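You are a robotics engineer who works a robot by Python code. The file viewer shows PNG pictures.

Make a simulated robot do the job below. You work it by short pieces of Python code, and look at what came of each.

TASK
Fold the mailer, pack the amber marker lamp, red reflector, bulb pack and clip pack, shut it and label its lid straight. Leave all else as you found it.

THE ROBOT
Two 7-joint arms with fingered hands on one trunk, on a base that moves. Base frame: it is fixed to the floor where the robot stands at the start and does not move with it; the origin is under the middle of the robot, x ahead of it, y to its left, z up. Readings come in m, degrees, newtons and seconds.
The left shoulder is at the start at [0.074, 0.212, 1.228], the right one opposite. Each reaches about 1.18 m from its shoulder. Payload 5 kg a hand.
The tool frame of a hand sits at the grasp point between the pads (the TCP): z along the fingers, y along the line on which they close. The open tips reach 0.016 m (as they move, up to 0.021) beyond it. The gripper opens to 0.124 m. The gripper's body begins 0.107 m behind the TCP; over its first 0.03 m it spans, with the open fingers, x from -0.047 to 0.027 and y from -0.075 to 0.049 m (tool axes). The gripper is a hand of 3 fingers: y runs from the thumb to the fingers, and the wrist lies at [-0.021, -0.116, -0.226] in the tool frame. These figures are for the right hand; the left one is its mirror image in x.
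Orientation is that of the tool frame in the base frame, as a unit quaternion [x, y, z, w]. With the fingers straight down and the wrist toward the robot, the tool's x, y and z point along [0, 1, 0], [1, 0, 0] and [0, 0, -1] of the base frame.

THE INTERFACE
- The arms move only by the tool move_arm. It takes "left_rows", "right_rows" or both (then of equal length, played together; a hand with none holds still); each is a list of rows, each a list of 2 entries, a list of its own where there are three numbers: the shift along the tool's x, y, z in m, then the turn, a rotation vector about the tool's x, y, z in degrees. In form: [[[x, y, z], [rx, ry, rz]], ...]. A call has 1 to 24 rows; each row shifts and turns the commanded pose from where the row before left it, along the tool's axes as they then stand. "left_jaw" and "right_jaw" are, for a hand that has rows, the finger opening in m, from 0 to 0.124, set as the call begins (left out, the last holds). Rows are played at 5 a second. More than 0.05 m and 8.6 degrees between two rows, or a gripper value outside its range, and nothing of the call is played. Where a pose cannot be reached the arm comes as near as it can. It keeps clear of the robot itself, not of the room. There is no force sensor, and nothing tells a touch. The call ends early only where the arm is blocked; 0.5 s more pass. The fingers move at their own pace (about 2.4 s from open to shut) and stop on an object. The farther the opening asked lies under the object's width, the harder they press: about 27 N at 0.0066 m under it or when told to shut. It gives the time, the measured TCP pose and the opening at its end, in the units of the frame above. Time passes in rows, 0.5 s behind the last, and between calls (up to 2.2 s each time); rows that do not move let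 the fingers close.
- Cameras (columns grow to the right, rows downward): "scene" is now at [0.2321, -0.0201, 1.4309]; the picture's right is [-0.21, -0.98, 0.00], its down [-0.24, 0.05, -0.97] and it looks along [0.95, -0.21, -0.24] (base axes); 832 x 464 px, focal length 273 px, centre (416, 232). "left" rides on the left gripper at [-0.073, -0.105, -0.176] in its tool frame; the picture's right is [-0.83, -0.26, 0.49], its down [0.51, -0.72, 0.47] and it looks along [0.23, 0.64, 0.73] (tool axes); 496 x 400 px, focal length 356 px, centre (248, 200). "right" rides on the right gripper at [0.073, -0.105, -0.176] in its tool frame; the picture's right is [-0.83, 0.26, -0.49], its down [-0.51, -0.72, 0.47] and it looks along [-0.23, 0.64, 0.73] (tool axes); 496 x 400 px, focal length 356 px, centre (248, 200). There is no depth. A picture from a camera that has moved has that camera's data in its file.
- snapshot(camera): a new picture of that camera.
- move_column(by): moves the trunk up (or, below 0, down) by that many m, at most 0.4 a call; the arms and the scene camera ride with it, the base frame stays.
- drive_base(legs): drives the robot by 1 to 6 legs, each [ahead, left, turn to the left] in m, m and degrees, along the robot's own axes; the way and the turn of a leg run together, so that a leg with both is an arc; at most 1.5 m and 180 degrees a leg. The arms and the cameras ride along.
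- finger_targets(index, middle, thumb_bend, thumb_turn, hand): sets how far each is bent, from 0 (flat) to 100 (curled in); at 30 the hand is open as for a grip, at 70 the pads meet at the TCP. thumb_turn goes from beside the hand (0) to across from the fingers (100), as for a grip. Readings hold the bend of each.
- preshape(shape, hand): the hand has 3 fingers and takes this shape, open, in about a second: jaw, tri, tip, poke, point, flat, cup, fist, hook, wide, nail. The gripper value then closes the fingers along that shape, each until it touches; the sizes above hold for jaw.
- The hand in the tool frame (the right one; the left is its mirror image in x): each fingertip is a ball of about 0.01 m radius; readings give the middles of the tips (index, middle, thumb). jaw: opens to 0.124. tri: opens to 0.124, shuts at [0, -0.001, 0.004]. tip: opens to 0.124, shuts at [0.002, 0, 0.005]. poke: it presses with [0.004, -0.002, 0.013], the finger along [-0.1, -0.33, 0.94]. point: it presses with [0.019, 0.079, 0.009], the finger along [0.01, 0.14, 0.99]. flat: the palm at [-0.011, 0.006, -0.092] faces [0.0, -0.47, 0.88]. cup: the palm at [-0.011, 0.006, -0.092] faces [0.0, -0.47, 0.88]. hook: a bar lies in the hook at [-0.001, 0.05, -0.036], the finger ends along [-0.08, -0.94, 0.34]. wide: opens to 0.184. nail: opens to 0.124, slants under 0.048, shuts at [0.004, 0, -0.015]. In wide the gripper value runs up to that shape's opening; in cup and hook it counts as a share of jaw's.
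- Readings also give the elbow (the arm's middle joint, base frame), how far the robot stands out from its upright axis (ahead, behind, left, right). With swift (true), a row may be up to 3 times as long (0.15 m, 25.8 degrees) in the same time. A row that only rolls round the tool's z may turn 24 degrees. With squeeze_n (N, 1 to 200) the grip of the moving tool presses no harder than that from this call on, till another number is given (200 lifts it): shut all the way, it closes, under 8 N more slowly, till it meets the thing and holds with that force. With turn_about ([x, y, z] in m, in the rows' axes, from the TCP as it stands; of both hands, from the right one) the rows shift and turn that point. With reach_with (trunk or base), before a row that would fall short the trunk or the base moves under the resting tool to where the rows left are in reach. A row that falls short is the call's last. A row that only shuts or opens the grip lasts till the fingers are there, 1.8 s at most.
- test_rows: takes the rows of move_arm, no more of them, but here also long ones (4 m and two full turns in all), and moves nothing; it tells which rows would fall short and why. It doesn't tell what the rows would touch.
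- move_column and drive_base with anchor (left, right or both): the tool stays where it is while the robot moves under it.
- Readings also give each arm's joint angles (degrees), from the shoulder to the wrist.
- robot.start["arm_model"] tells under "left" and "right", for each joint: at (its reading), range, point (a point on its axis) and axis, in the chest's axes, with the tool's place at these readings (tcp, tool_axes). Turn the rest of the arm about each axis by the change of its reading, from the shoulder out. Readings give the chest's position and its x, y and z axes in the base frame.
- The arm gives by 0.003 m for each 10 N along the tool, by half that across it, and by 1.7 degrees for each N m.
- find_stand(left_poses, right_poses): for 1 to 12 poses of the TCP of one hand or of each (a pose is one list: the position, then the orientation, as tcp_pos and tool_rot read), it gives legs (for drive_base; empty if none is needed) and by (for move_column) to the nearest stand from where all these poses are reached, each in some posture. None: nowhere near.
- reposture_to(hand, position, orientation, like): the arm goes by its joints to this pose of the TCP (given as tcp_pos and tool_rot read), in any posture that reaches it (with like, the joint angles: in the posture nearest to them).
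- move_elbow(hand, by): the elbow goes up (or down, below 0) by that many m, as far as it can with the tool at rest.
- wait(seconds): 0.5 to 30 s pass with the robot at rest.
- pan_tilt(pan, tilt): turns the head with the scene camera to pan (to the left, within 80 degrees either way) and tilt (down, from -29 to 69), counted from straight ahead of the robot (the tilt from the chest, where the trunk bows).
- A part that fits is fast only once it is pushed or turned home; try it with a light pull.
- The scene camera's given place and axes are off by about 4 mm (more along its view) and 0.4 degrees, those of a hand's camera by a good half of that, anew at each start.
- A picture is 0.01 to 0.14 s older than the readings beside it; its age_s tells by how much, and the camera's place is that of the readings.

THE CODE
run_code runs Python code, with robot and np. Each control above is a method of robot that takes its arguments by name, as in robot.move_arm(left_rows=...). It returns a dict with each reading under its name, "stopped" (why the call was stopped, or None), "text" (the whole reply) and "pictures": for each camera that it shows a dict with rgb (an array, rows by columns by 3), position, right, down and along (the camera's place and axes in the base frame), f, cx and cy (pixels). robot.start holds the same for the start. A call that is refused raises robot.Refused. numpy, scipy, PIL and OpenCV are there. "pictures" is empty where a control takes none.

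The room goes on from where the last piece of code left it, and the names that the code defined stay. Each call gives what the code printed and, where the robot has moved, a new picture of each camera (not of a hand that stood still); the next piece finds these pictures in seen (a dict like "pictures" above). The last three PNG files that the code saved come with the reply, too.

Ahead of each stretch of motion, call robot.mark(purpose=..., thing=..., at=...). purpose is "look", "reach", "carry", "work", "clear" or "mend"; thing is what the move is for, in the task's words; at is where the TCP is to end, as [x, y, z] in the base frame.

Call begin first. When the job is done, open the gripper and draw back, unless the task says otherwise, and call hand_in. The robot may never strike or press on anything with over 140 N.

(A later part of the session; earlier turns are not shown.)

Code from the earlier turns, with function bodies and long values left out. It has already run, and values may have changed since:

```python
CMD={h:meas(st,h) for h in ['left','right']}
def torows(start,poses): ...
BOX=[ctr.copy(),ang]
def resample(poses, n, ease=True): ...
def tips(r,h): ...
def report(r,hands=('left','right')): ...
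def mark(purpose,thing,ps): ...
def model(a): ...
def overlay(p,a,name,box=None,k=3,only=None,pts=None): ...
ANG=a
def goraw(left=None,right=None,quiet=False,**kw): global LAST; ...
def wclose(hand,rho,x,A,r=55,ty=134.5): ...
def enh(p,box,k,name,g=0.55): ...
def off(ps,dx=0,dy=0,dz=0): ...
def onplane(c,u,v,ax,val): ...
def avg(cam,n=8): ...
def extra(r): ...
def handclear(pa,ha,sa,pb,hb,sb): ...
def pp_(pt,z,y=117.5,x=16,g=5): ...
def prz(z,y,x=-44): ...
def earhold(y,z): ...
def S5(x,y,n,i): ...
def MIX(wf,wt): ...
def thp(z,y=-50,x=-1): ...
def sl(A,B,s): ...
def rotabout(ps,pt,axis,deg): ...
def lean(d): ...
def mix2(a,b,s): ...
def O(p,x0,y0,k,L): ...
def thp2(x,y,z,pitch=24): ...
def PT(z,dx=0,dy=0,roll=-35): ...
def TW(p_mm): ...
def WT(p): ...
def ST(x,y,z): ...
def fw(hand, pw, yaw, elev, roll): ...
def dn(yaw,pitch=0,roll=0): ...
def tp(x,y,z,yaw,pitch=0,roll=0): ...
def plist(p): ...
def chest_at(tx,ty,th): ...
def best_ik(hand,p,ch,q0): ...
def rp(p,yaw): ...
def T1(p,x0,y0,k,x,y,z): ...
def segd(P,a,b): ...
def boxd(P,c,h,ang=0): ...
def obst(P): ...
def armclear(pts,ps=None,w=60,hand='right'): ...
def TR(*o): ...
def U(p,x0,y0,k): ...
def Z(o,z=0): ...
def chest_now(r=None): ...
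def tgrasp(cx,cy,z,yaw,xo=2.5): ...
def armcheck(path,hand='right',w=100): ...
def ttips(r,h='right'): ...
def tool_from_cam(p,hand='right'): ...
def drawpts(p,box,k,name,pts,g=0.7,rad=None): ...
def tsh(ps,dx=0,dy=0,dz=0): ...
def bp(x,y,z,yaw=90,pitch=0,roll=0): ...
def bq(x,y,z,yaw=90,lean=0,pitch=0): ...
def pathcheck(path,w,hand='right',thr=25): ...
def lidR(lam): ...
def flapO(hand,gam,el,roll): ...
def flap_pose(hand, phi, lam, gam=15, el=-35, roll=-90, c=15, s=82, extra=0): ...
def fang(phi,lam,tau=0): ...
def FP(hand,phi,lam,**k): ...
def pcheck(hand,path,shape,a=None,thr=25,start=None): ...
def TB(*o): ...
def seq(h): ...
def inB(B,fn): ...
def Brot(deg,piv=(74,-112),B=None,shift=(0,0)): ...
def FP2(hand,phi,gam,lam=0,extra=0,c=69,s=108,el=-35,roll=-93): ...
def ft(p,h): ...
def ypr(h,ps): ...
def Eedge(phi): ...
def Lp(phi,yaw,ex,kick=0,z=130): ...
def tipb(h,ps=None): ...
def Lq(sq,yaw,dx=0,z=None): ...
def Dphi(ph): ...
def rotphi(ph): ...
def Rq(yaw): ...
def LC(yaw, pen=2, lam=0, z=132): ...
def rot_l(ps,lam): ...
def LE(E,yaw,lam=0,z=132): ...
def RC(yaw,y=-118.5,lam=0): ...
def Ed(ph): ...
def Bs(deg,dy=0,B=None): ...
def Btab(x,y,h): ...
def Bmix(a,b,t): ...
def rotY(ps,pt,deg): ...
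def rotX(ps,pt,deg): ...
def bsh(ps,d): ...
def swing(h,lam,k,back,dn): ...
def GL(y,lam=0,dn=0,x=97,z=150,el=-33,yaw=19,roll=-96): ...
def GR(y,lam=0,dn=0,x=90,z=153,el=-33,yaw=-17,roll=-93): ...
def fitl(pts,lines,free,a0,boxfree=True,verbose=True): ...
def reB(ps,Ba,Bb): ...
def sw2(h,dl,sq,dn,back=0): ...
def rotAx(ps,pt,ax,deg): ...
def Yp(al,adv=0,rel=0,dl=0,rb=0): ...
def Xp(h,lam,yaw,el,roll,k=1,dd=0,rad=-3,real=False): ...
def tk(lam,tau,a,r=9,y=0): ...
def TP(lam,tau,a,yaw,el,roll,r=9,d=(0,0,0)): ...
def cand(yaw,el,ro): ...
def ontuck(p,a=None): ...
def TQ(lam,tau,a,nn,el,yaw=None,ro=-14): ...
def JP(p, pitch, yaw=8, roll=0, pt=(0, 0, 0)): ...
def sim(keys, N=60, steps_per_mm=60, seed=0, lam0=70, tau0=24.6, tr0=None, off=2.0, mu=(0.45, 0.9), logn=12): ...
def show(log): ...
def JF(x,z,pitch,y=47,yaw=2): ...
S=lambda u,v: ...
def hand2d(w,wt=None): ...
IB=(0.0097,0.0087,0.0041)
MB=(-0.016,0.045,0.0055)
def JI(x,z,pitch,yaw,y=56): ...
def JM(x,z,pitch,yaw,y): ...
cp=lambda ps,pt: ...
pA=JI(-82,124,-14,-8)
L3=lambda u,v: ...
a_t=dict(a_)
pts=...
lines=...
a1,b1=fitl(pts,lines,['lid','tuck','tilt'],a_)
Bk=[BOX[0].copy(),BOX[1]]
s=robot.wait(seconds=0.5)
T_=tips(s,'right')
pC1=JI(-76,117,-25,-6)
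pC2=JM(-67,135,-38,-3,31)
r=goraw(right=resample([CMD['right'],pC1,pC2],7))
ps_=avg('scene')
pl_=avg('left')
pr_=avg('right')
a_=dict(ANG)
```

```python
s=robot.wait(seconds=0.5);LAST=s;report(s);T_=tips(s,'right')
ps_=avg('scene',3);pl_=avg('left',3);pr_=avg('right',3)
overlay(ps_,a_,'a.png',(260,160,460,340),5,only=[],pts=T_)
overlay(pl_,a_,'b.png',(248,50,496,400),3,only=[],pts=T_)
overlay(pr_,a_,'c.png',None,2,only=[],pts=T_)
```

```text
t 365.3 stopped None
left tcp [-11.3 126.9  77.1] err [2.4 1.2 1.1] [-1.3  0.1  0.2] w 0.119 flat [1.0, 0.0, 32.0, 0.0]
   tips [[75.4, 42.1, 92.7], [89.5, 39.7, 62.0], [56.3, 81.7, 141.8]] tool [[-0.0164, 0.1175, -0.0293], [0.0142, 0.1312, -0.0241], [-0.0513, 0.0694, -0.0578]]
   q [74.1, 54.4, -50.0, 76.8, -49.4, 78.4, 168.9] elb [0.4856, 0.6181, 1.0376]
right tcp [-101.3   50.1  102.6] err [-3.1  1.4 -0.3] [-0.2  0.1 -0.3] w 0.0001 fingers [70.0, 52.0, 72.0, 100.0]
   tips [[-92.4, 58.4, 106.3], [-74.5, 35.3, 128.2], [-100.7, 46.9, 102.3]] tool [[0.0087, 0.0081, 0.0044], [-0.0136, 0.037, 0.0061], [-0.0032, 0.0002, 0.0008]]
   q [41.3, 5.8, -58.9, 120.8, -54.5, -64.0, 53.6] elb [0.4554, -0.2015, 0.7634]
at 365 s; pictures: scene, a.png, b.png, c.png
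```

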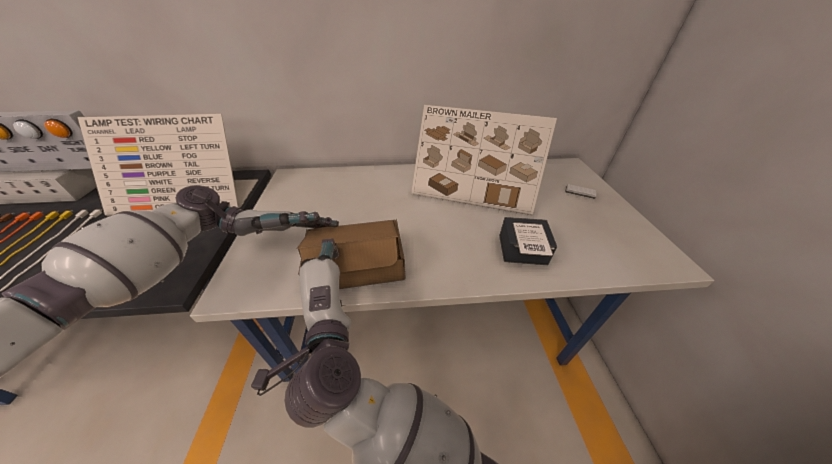

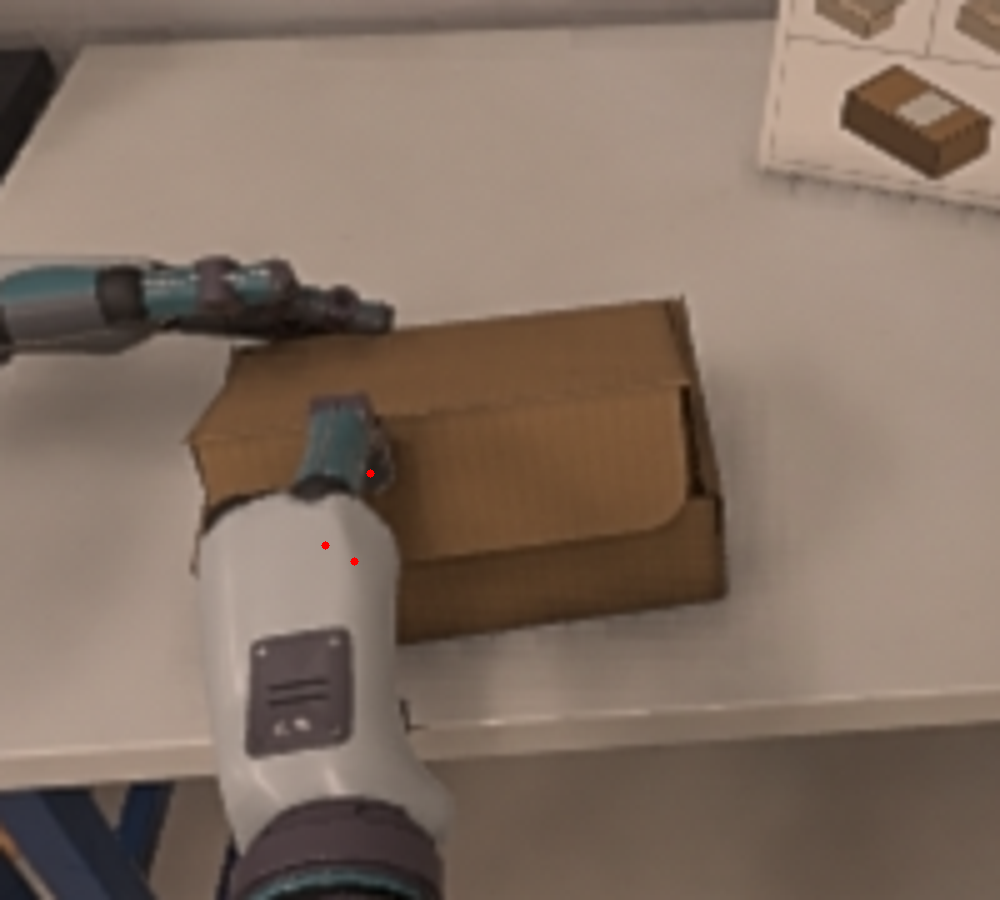

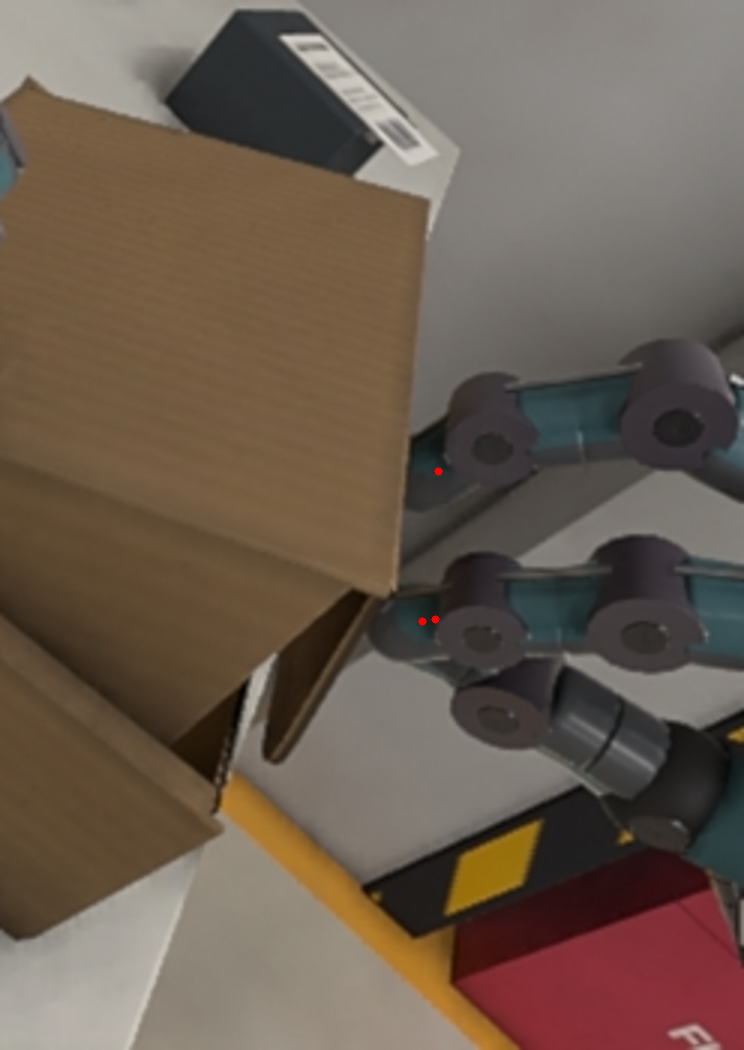

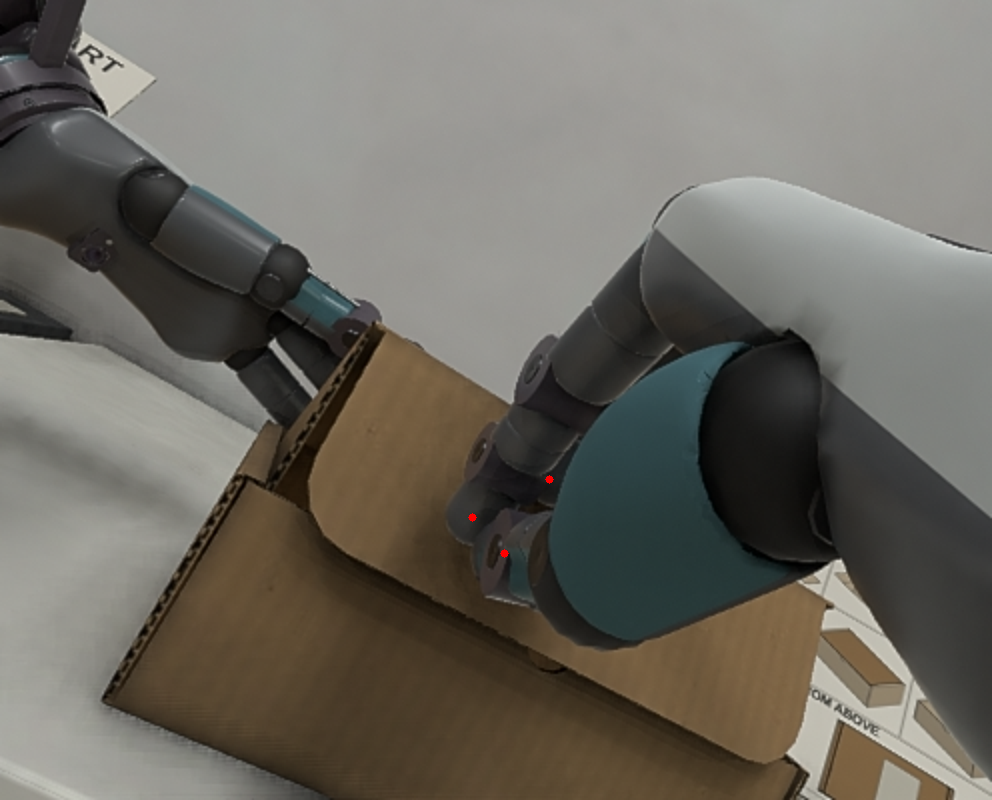

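```python
pts=[(pl_,*L3(430,200),'lid',2),(pl_,*L3(394,596),'lid',1),(pl_,*L3(222,828),'front',1),(pl_,*L3(20,938),'front',0),(pl_,*L3(29,77),'lid',3),
 (pr_,246/2,477/2,'front',1),(pr_,104/2,702/2,'front',0),(pr_,808/2,773/2,'front',5),(pr_,377/2,322/2,'lid',1),(pr_,833/2,604/2,'lid',2),
 (ps_,*S(726,596),'front',6),(ps_,*S(722,497),'front',5),(ps_,*S(188,439),'lid',1),(ps_,*S(691,384),'lid',2)]
lines=[(pr_,420/2,592/2,'tuck',(3,4)),(pr_,700/2,741/2,'tuck',(3,4)),(ps_,*S(550,543),'tuck',(3,4)),(pl_,*L3(290,735),'tuck',(0,1))]
a1,b1=fitl(pts,lines,['lid','tuck'],a_)
for name,cam in (('left',pl_),('right',pr_),('scene',ps_)):
    print(name);fitl([p for p in pts if p[0] is cam],[l for l in lines if l[0] is cam],['lid','tuck'],a_)
BOX[0],BOX[1]=b1[0],b1[1];ANG.update(a1)
print(model(a1)['tuck'].round(1)[[0,3]]);report(LAST);T_=tips(LAST,'right')
overlay(ps_,a1,'a.png',(260,160,460,340),5,only=['lid','tuck','front'],pts=T_)
overlay(pl_,a1,'b.png',(248,50,496,400),3,only=['lid','tuck','front'],pts=T_)
overlay(pr_,a1,'c.png',None,2,only=['lid','tuck','front'],pts=T_)
```

```text
{'lid': 65.4, 'tuck': 93.4, 'dx': 4.4, 'dy': -0.6, 'rot': -1.6} res [ 0.8 -0.8  0.5 -2.1  0.8 -1.8  0.6 -1.   0.   0.  -1.1  1.4 -0.4  1.3 -2.1  0.4 -1.4  0.6 -1.   0.5 -0.7  1.6 -0.8  1.1  0.   0.3 -0.4 -0.3  1.   0.2 -0.1
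 -0.3]
left
{'lid': 66.0, 'tuck': 94.1, 'dx': 4.8, 'dy': 3.0, 'rot': -1.6} res [ 0.4  0.  -0.2  0.   0.3 -0.4 -0.   0.3 -0.4  0.2  0. ]
right
{'lid': 64.5, 'tuck': 102.5, 'dx': 5.3, 'dy': -3.5, 'rot': -3.5} res [-0.6  1.   0.7  0.  -1.1  1.2 -0.6  0.1  0.1  0.2 -0.2 -0.4]
scene
{'lid': 66.1, 'tuck': 91.3, 'dx': 7.1, 'dy': -1.5, 'rot': -1.4} res [-0.4  0.5 -0.5  0.   0.9  0.3 -0.  -0.5 -0. ]
[[-59.3 105.  141.5]
 [-85.4  88.   74.4]]
t 365.3 stopped None
left tcp [-19.2 126.9  77.1] err [2.3 1.2 1.1] [-1.3  0.1  0.2] w 0.119 flat [1.0, 0.0, 32.0, 0.0]
   tips [[69.8, 44.6, 92.7], [84.0, 42.6, 62.0], [49.6, 83.7, 141.8]] tool [[-0.0164, 0.1175, -0.0293], [0.0142, 0.1312, -0.0241], [-0.0513, 0.0694, -0.0578]]
   q [74.1, 54.4, -50.0, 76.8, -49.4, 78.4, 168.9] elb [0.4856, 0.6181, 1.0376]
right tcp [-107.    47.6  102.6] err [-3.1  1.3 -0.3] [-0.2  0.1 -0.3] w 0.0001 fingers [70.0, 52.0, 72.0, 100.0]
   tips [[-98.4, 56.2, 106.3], [-79.8, 33.6, 128.2], [-106.3, 44.4, 102.3]] tool [[0.0087, 0.0081, 0.0044], [-0.0136, 0.037, 0.0061], [-0.0032, 0.0002, 0.0008]]
   q [41.3, 5.8, -58.9, 120.8, -54.5, -64.0, 53.6] elb [0.4554, -0.2015, 0.7634]
at 365 s; pictures: a.png, b.png, c.png
```

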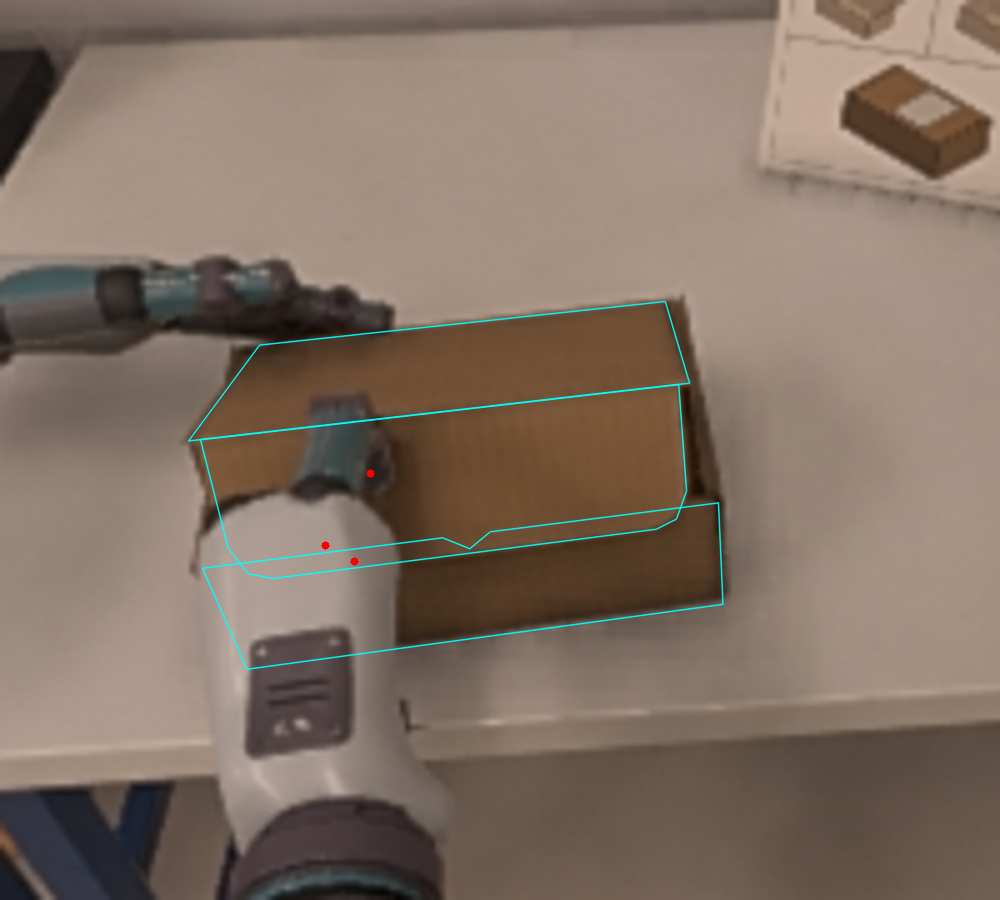

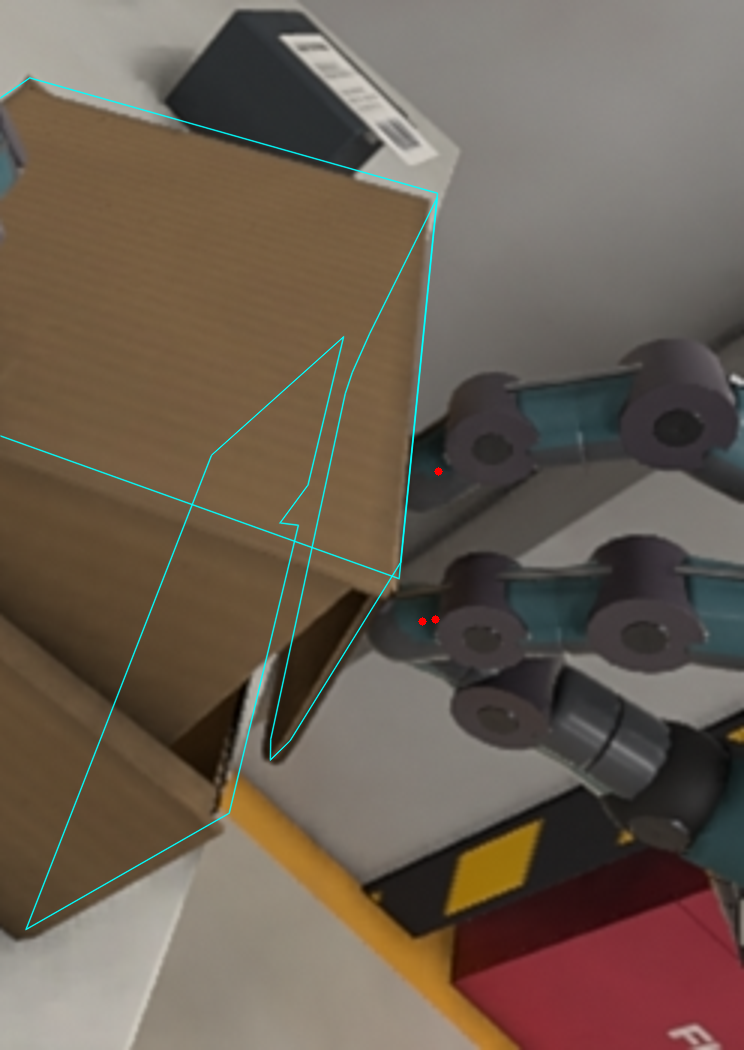

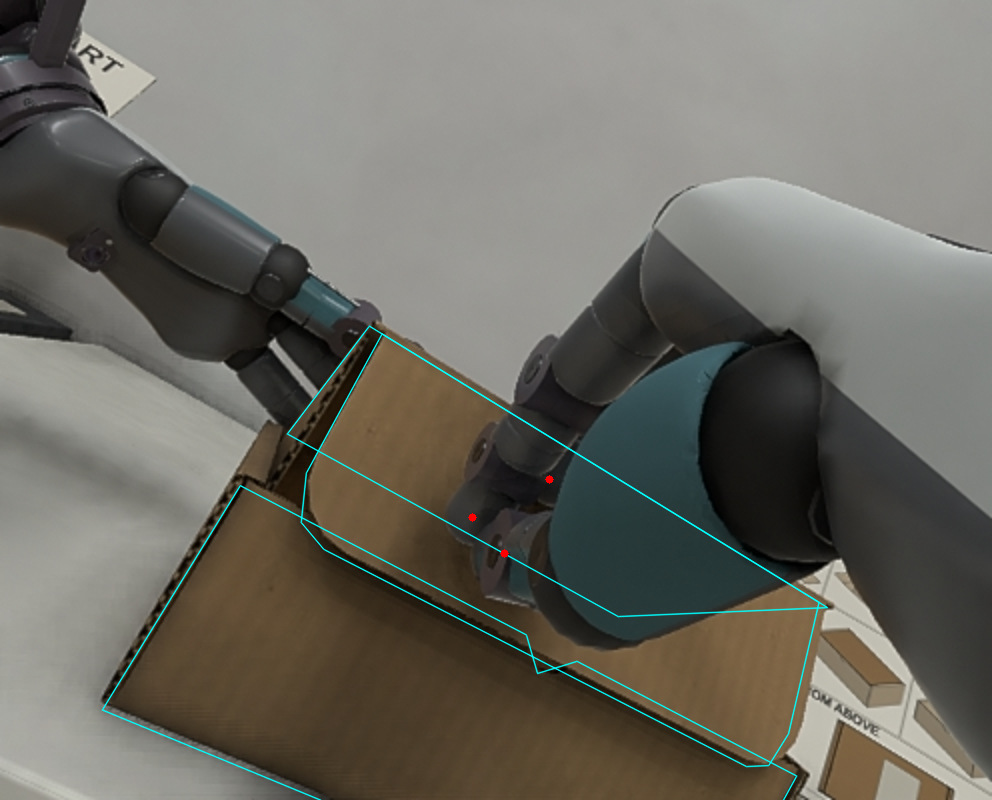

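```python
p0=CMD['right']
pth=[bsh(p0,d) for d in ((1.3,0,4),(3,0,9),(5.2,0,13),(8,0,15.2),(10.3,0,16.2),(11.5,0,16.5))]
mark('work','mailer tuck flap',pth[-1])
r=goraw(right=pth)
def look3(a_,n=3):
    global ps_,pl_,pr_
    ps_=avg('scene',n);pl_=avg('left',n);pr_=avg('right',n)
    overlay(ps_,a_,'a.png',(260,160,460,340),5,only=['lid','tuck','front'])
    overlay(pl_,a_,'b.png',(248,50,496,400),3,only=['lid','tuck','front'])
    overlay(pr_,a_,'c.png',None,2,only=['lid','tuck','front'])
a_=dict(ANG);a_.update(lid=57.5,tuck=105)
look3(a_)
```

```text
t 367.1 stopped None
left tcp [-20.1 126.8  78.4] err [1.5 1.2 2.4] [-1.4  0.2  0.2] w 0.119 flat [0.0, 0.0, 32.0, 0.0]
   tips [[71.4, 43.5, 94.1], [84.6, 43.4, 63.3], [48.7, 83.7, 143.2]] tool [[-0.0162, 0.1199, -0.0304], [0.0148, 0.1315, -0.0253], [-0.0513, 0.0694, -0.0578]]
   q [74.1, 54.5, -50.0, 76.9, -49.5, 78.2, 169.0] elb [0.4859, 0.6157, 1.0345]
right tcp [-95.5  48.1 121.8] err [-3.1  1.8  2.4] [-0.3  0.2 -0.4] w 0.0001 fingers [70.0, 48.0, 71.0, 100.0]
   tips [[-86.9, 56.7, 125.5], [-65.7, 27.6, 153.8], [-94.8, 44.9, 121.5]] tool [[0.0087, 0.0081, 0.0044], [-0.0201, 0.0437, 0.0043], [-0.0032, 0.0002, 0.0008]]
   q [42.7, 4.6, -57.8, 120.9, -52.5, -64.5, 51.4] elb [0.4663, -0.1915, 0.7683]
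at 368 s; pictures: scene, right, a.png, b.png, c.png
```

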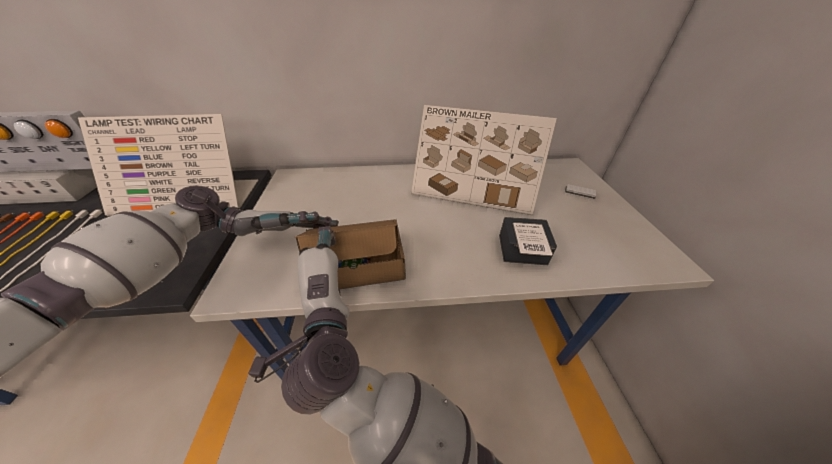

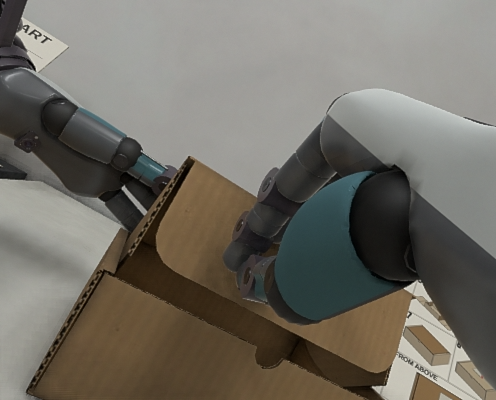

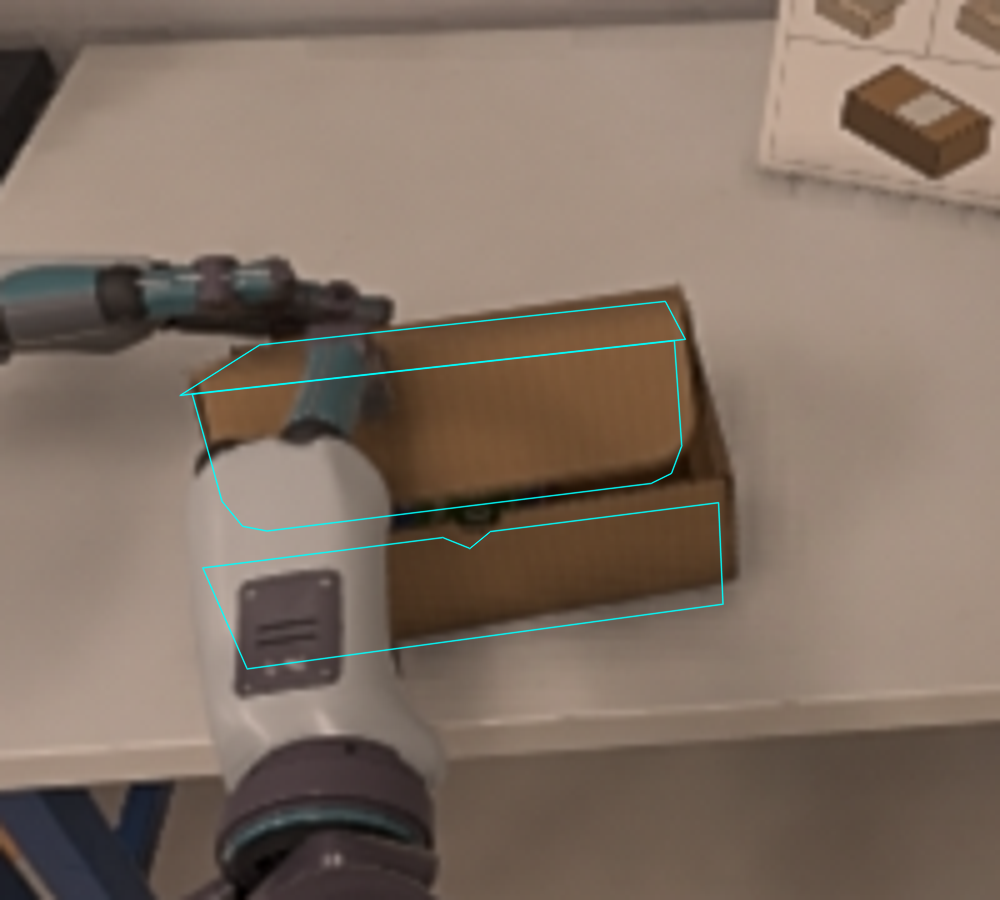

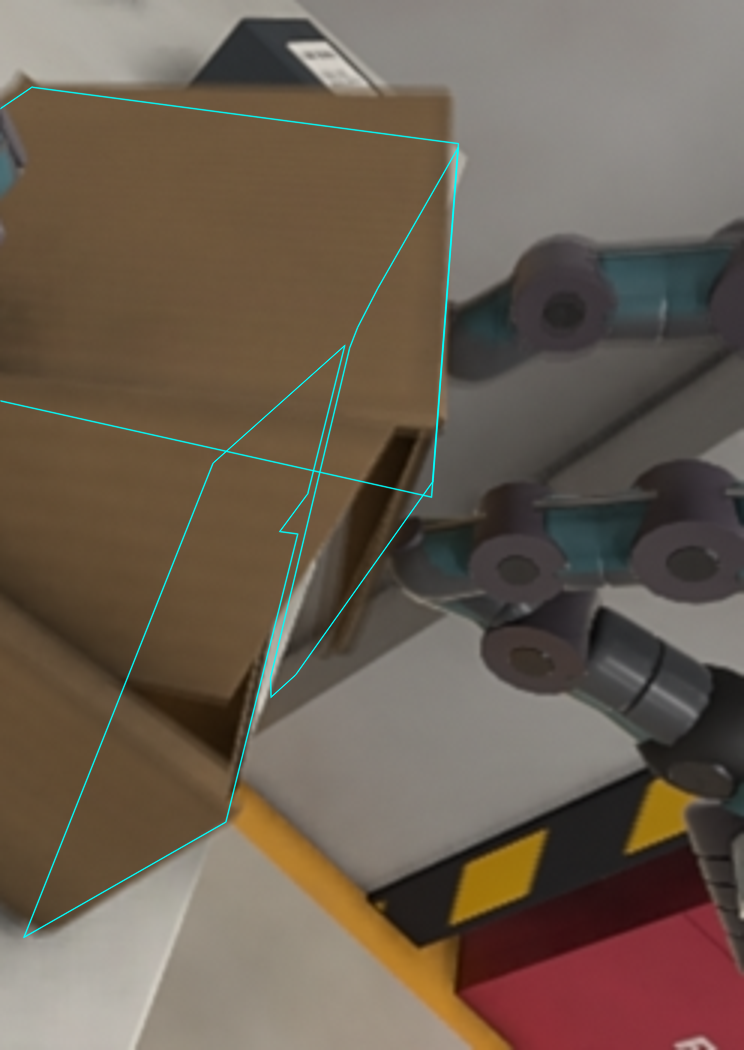

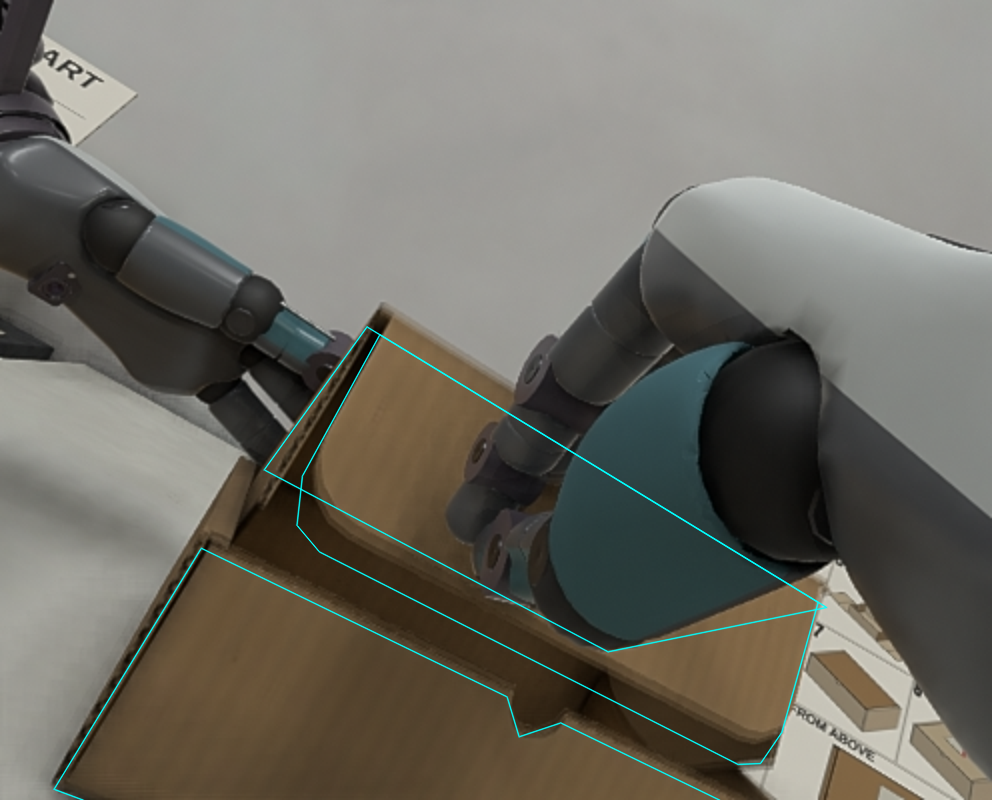

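```python
s=robot.wait(seconds=0.5);LAST=s;report(s);T_=tips(s,'right')
ps_=avg('scene',2);pl_=avg('left',2);pr_=avg('right',2)
overlay(ps_,a_,'a.png',(260,160,460,340),5,only=[],pts=T_)
overlay(pl_,a_,'b.png',(248,50,496,400),3,only=[],pts=T_)
overlay(pr_,a_,'c.png',None,2,only=[],pts=T_)
```

```text
t 368.4 stopped None
left tcp [-20.6 126.9  78.5] err [1.  1.2 2.5] [-1.6  0.   0.1] w 0.119 flat [1.0, 0.0, 32.0, 0.0]
   tips [[70.4, 45.2, 94.6], [81.2, 44.2, 62.4], [48.4, 84.2, 143.3]] tool [[-0.0162, 0.1184, -0.0305], [0.015, 0.1293, -0.0227], [-0.0513, 0.0694, -0.0578]]
   q [74.0, 54.5, -50.0, 76.9, -49.4, 78.2, 169.0] elb [0.4859, 0.6157, 1.0345]
right tcp [-95.   45.2 122.3] err [-2.7 -1.1  2.9] [-0.6  0.  -0.2] w 0.0001 fingers [70.0, 48.0, 72.0, 100.0]
   tips [[-86.4, 53.7, 126.0], [-64.5, 33.7, 153.1], [-94.3, 42.0, 122.0]] tool [[0.0087, 0.0081, 0.0044], [-0.0109, 0.0431, 0.0057], [-0.0032, 0.0002, 0.0008]]
   q [42.7, 4.6, -57.8, 120.8, -52.9, -64.5, 51.6] elb [0.4659, -0.1922, 0.7679]
at 368 s; pictures: scene, a.png, b.png, c.png
```

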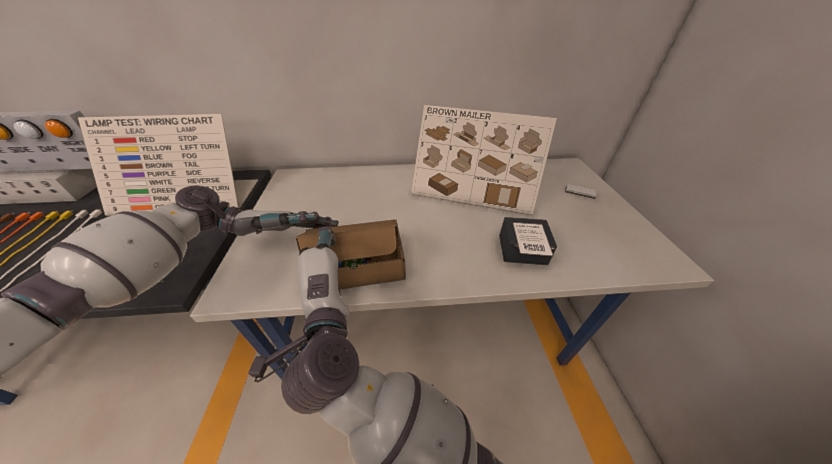

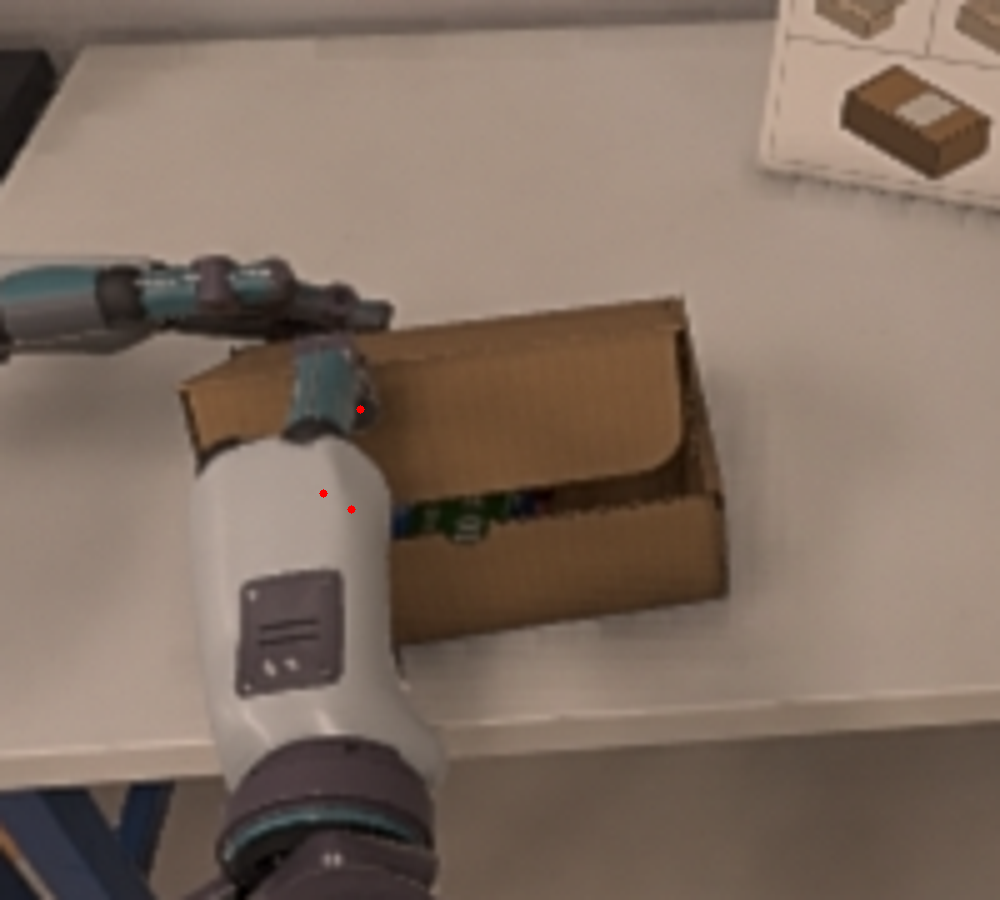

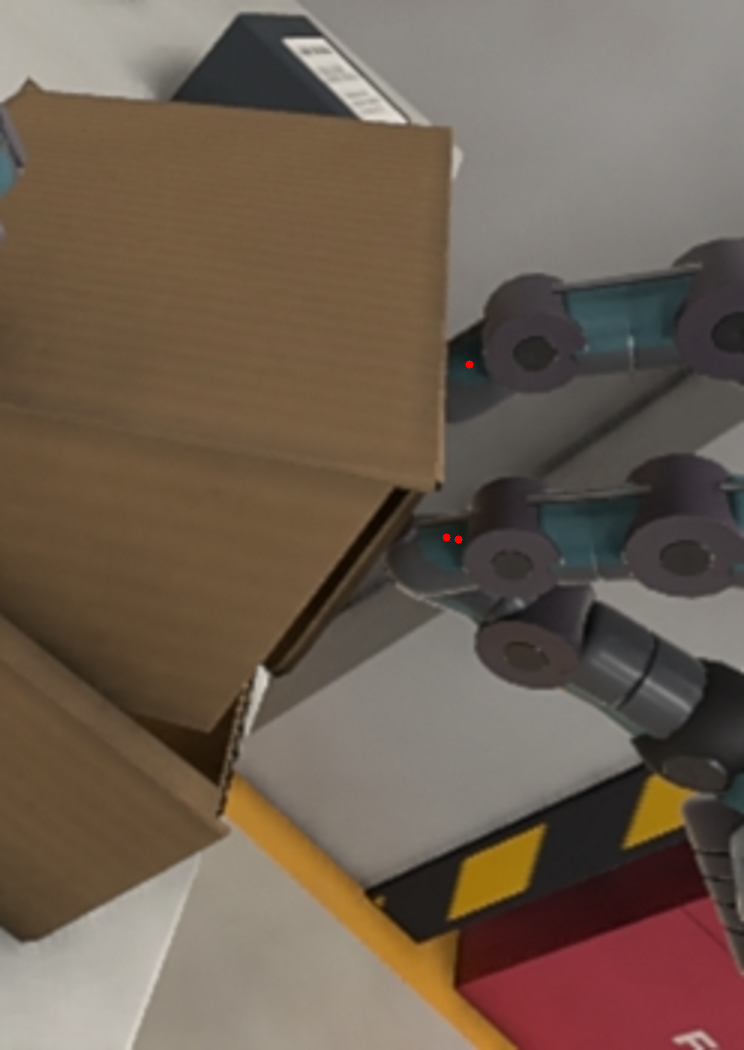

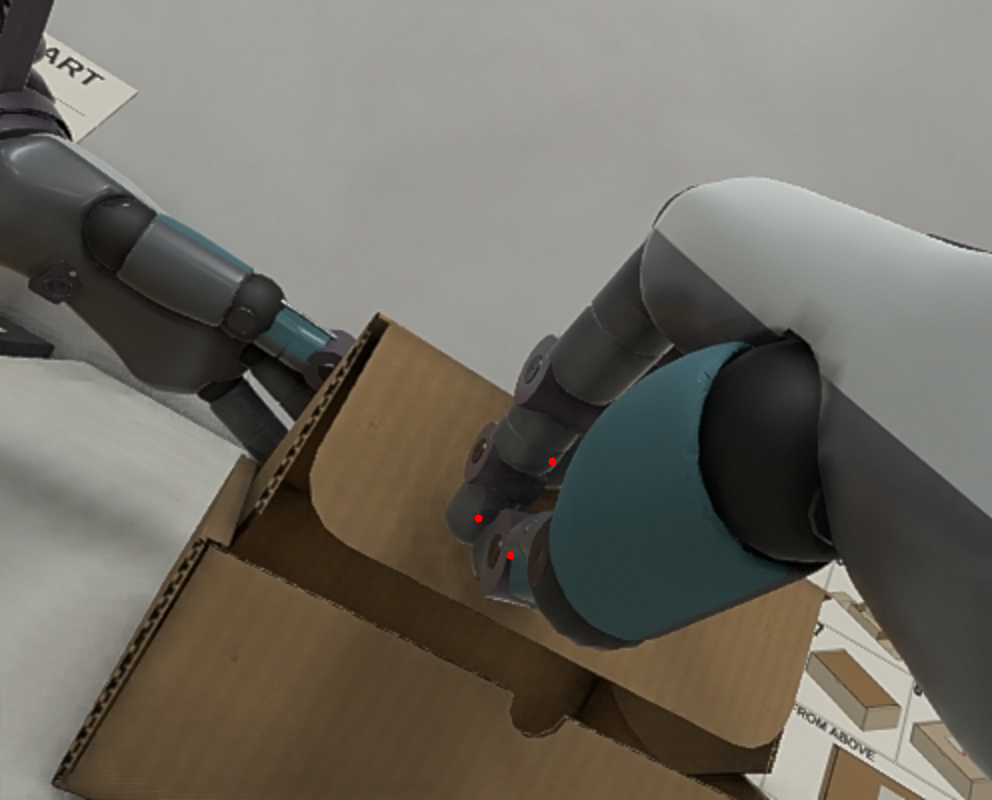

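```python
pts=[(pl_,*L3(452,128),'lid',2),(pl_,*L3(438,490),'lid',1),(pl_,*L3(229,829),'front',1),(pl_,*L3(26,942),'front',0),(pl_,*L3(29,80),'lid',3),
 (pr_,207/2,539/2,'front',1),(pr_,53/2,783/2,'front',0),(pr_,380/2,311/2,'lid',1),(pr_,829/2,592/2,'lid',2),
 (ps_,*S(726,596),'front',6),(ps_,*S(722,492),'front',5),(ps_,*S(180,388),'lid',1),(ps_,*S(685,328),'lid',2)]
lines=[(pr_,420/2,581/2,'tuck',(3,4)),(pr_,700/2,728/2,'tuck',(3,4)),(ps_,*S(550,484),'tuck',(3,4)),(pl_,*L3(305,645),'tuck',(0,1))]
a1,b1=fitl(pts,lines,['lid','tuck'],a_)
for name,cam in (('left',pl_),('scene',ps_)):
    print(name);fitl([p for p in pts if p[0] is cam],[l for l in lines if l[0] is cam],['lid','tuck'],a_)
print(model(a1)['tuck'].round(1)[[0,3]])
```

```text
{'lid': 55.8, 'tuck': 106.6, 'dx': 0.1, 'dy': 1.2, 'rot': 0.8} res [ 0.3 -1.3  0.5 -2.9  0.2 -1.9  0.3 -1.4 -0.7 -0.4 -1.7  2.3 -0.8  2.2 -1.8  1.2 -1.1  1.  -0.9  1.  -1.1  1.5 -0.8 -0.1 -0.7 -0.2  1.6  0.9  0.2 -0.2]
left
{'lid': 56.8, 'tuck': 108.3, 'dx': -0.8, 'dy': 4.3, 'rot': 0.5} res [ 0.5  0.2  0.2 -0.  -0.  -0.3 -0.2  0.  -0.6  0.1 -0. ]
scene
{'lid': 56.6, 'tuck': 106.8, 'dx': 2.6, 'dy': -0.5, 'rot': 1.2} res [-0.3 -0.1 -0.3  0.4  0.4  0.2  0.1 -0.3  0. ]
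[[-47.  105.  163.4]
 [-68.8  88.   94.8]]
at 368 s; pictures: none, as the robot has not moved
```

```python
p0=CMD['right'];b0=np.array([-64.5-77,153.1-79])
def arc(deg,dr):
    c,s_=np.cos(np.radians(deg)),np.sin(np.radians(deg));v=np.array([c*b0[0]-s_*b0[1],s_*b0[0]+c*b0[1]]);v*=1+dr/np.linalg.norm(v);d=v-b0
    return bsh(p0,(d[0],1.0*min(deg/5,2),d[1]))
pth=[arc(*x) for x in ((2.2,-0.8),(5,-1.5),(8,-1.5),(11,-0.5),(14,1.5),(16.5,3.5))]
for p in pth: print(cp(p,(-0.016,0.0431,0.0057)))
mark('work','mailer tuck flap',pth[-1])
r=goraw(right=pth)
a_=dict(ANG);a_.update(lid=72,tuck=100)
look3(a_,2)
```

```text
[-63.8  30.  144. ]
[-66.3  30.6 136.7]
[-69.3  31.2 129. ]
[-72.8  31.6 121.4]
[-76.9  31.6 113.8]
[-80.4  31.6 107.3]
t 370.1 stopped None
left tcp [-19.7 127.9  76.5] err [1.9 2.2 0.5] [-1.2  0.1  0.2] w 0.119 flat [0.0, 0.0, 32.0, 0.0]
   tips [[70.7, 45.5, 92.2], [83.4, 43.5, 60.3], [49.1, 84.5, 141.1]] tool [[-0.0162, 0.1184, -0.0305], [0.015, 0.1313, -0.0236], [-0.0513, 0.0694, -0.0578]]
   q [74.1, 54.5, -50.1, 76.9, -49.5, 78.4, 169.0] elb [0.4876, 0.618, 1.0326]
right tcp [-111.3   49.4   78.2] err [-0.3  1.1  1.3] [-0.1  0.  -0.4] w 0.0001 fingers [70.0, 47.0, 72.0, 100.0]
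   tips [[-102.7, 58.0, 81.9], [-78.3, 39.5, 109.6], [-110.6, 46.2, 77.9]] tool [[0.0087, 0.0081, 0.0044], [-0.0094, 0.0451, 0.007], [-0.0032, 0.0002, 0.0008]]
   q [39.9, 6.8, -59.7, 119.2, -57.1, -62.6, 56.9] elb [0.442, -0.2133, 0.7627]
at 370 s; pictures: scene, right, a.png, b.png, c.png
```

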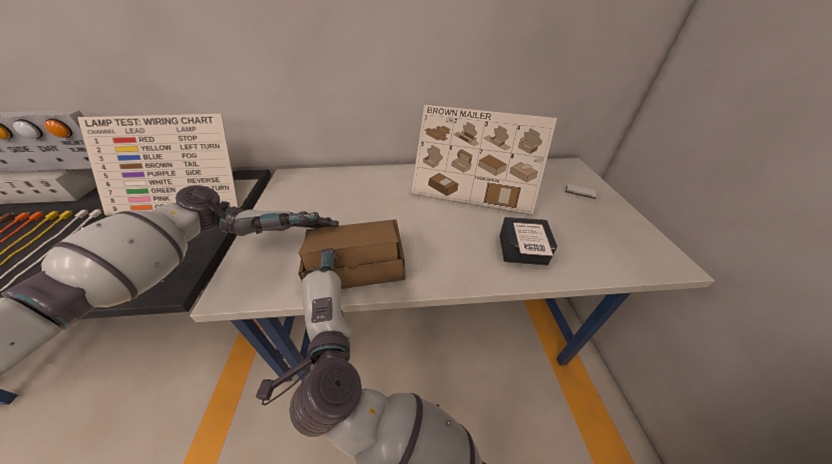

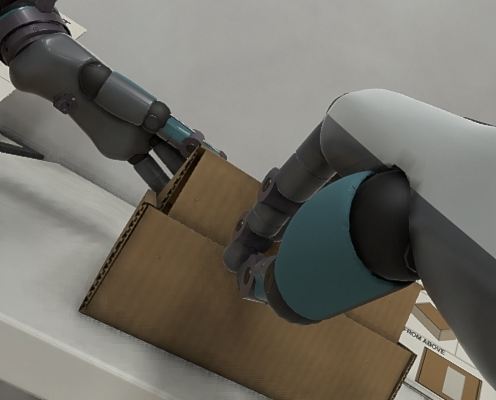

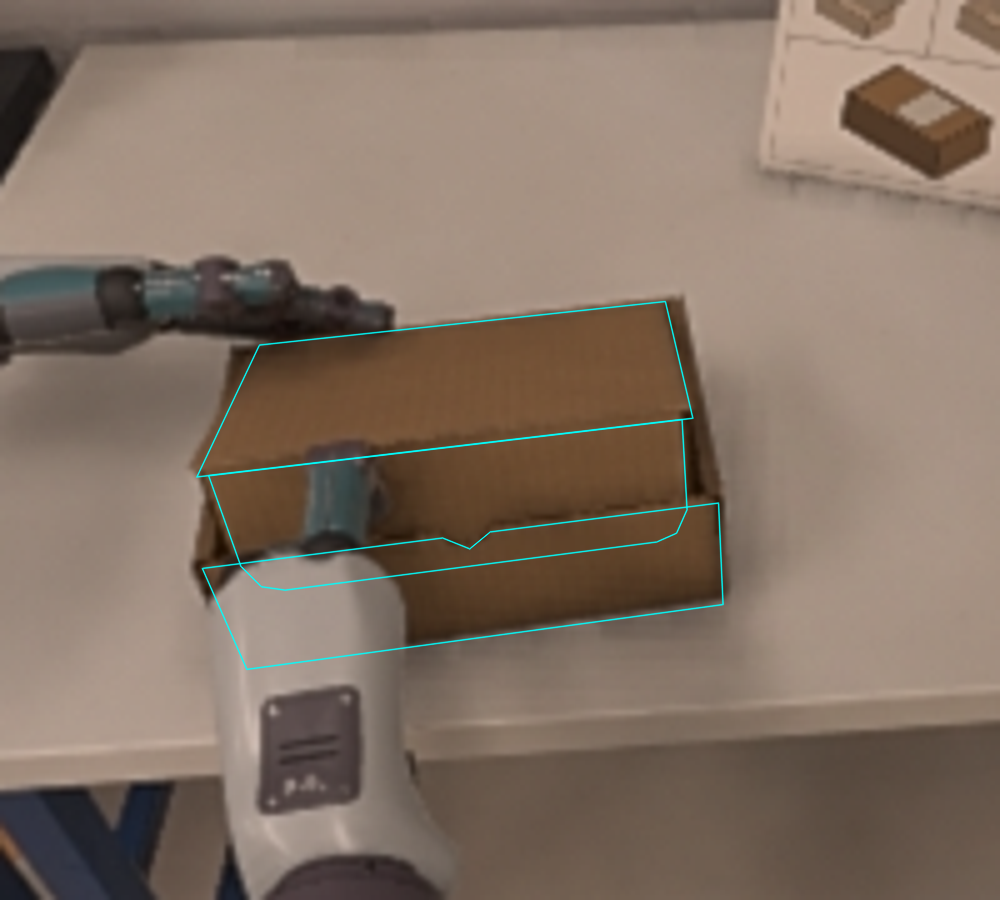

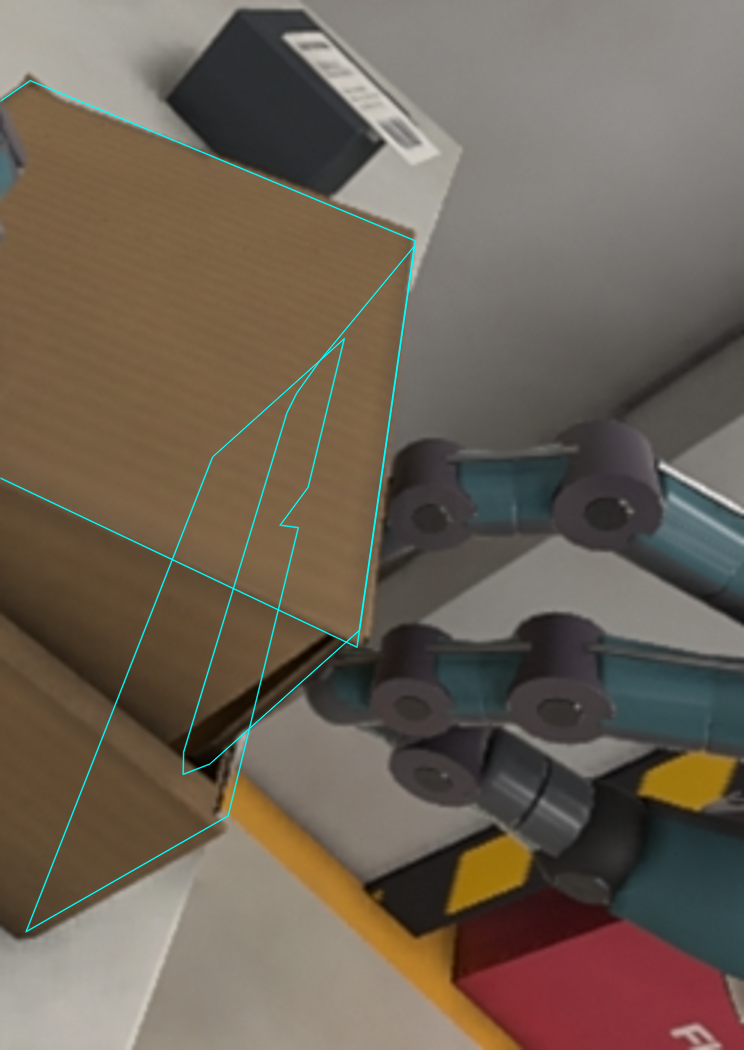

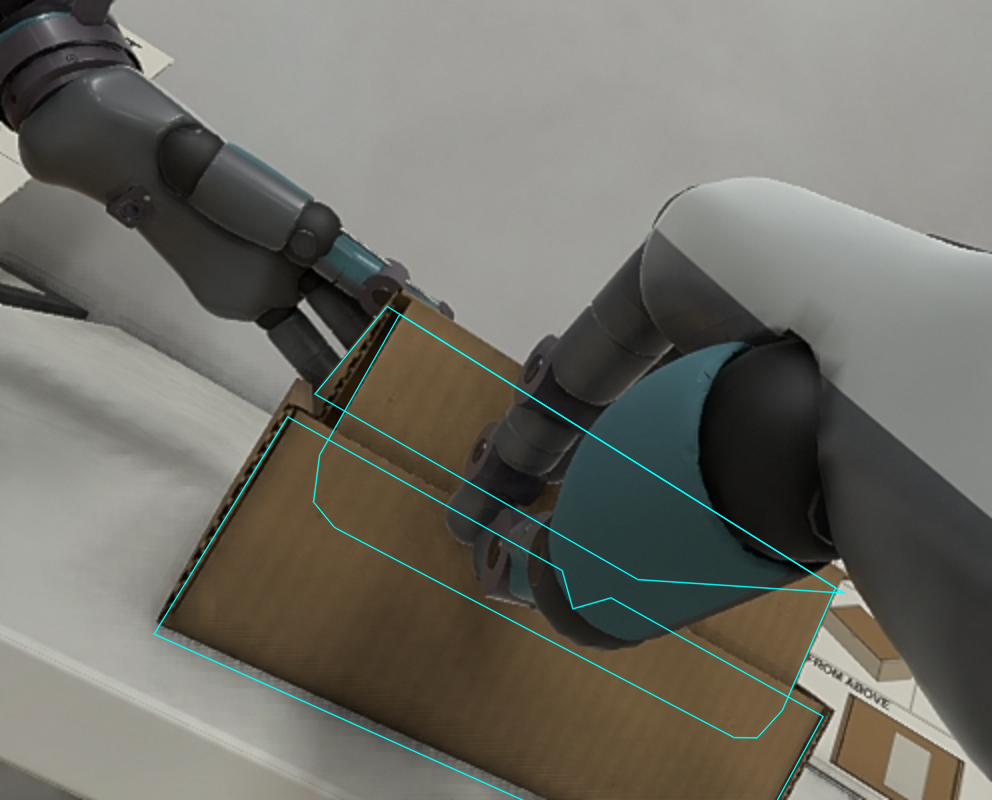

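```python
PB=(-0.016,0.038,0.005)
def JL(x,y,z,pitch=-38,yaw=-2): return JP([x,y,z],pitch,yaw=yaw,pt=PB)
print(cp(CMD['right'],PB))
way=[JL(-91,31,105),JL(-93,29,118),JL(-89,25,134),JL(-78,20,146),JL(-63,14,148),JL(-53,11,141),JL(-54,10,131),JL(-57,10,121),JL(-59,10,112),JL(-60,10,107)]
print(robot.test_rows(right_rows=torows(CMD['right'],way))['text'])
mark('work','mailer lid',way[-1])
r=goraw(right=way,right_jaw=0.056)
a_=dict(ANG);a_.update(lid=83,tuck=95)
look3(a_,2)
```

```text
[-84.1  31.6 103.7]
every row is in reach
right fingertips at the last pose, as now bent (base frame): [[0.853, 0.245, 0.902], [0.881, 0.232, 0.93], [0.848, 0.232, 0.898]]
t 372.6 stopped None
left tcp [-21.1 126.1  75.6] err [ 0.4  0.4 -0.4] [-0.4 -0.  -0.1] w 0.0 flat [0.0, 0.0, 32.0, 0.0]
   tips [[68.4, 41.8, 89.7], [80.6, 40.1, 57.4], [47.8, 81.6, 139.3]] tool [[-0.0163, 0.119, -0.0298], [0.0151, 0.1316, -0.0228], [-0.0513, 0.0694, -0.0578]]
   q [74.4, 54.2, -50.4, 76.6, -49.7, 79.1, 169.2] elb [0.4877, 0.6195, 1.0355]
right tcp [-85.7  27.   80.6] err [1.1 0.1 0.5] [-0.2  0.1 -0.3] w 0.0575 jaw [51.0, 51.0, 52.0, 100.0]
   tips [[-57.5, 34.9, 107.9], [-59.2, 11.7, 108.7], [-107.0, 27.3, 48.0]] tool [[0.0086, 0.0387, 0.0054], [-0.0146, 0.0386, 0.0041], [-0.0002, -0.0388, 0.0031]]
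   q [41.3, 7.7, -57.1, 118.3, -54.5, -61.1, 56.8] elb [0.4603, -0.2199, 0.7673]
at 373 s; pictures: scene, right, left, a.png, b.png, c.png
```

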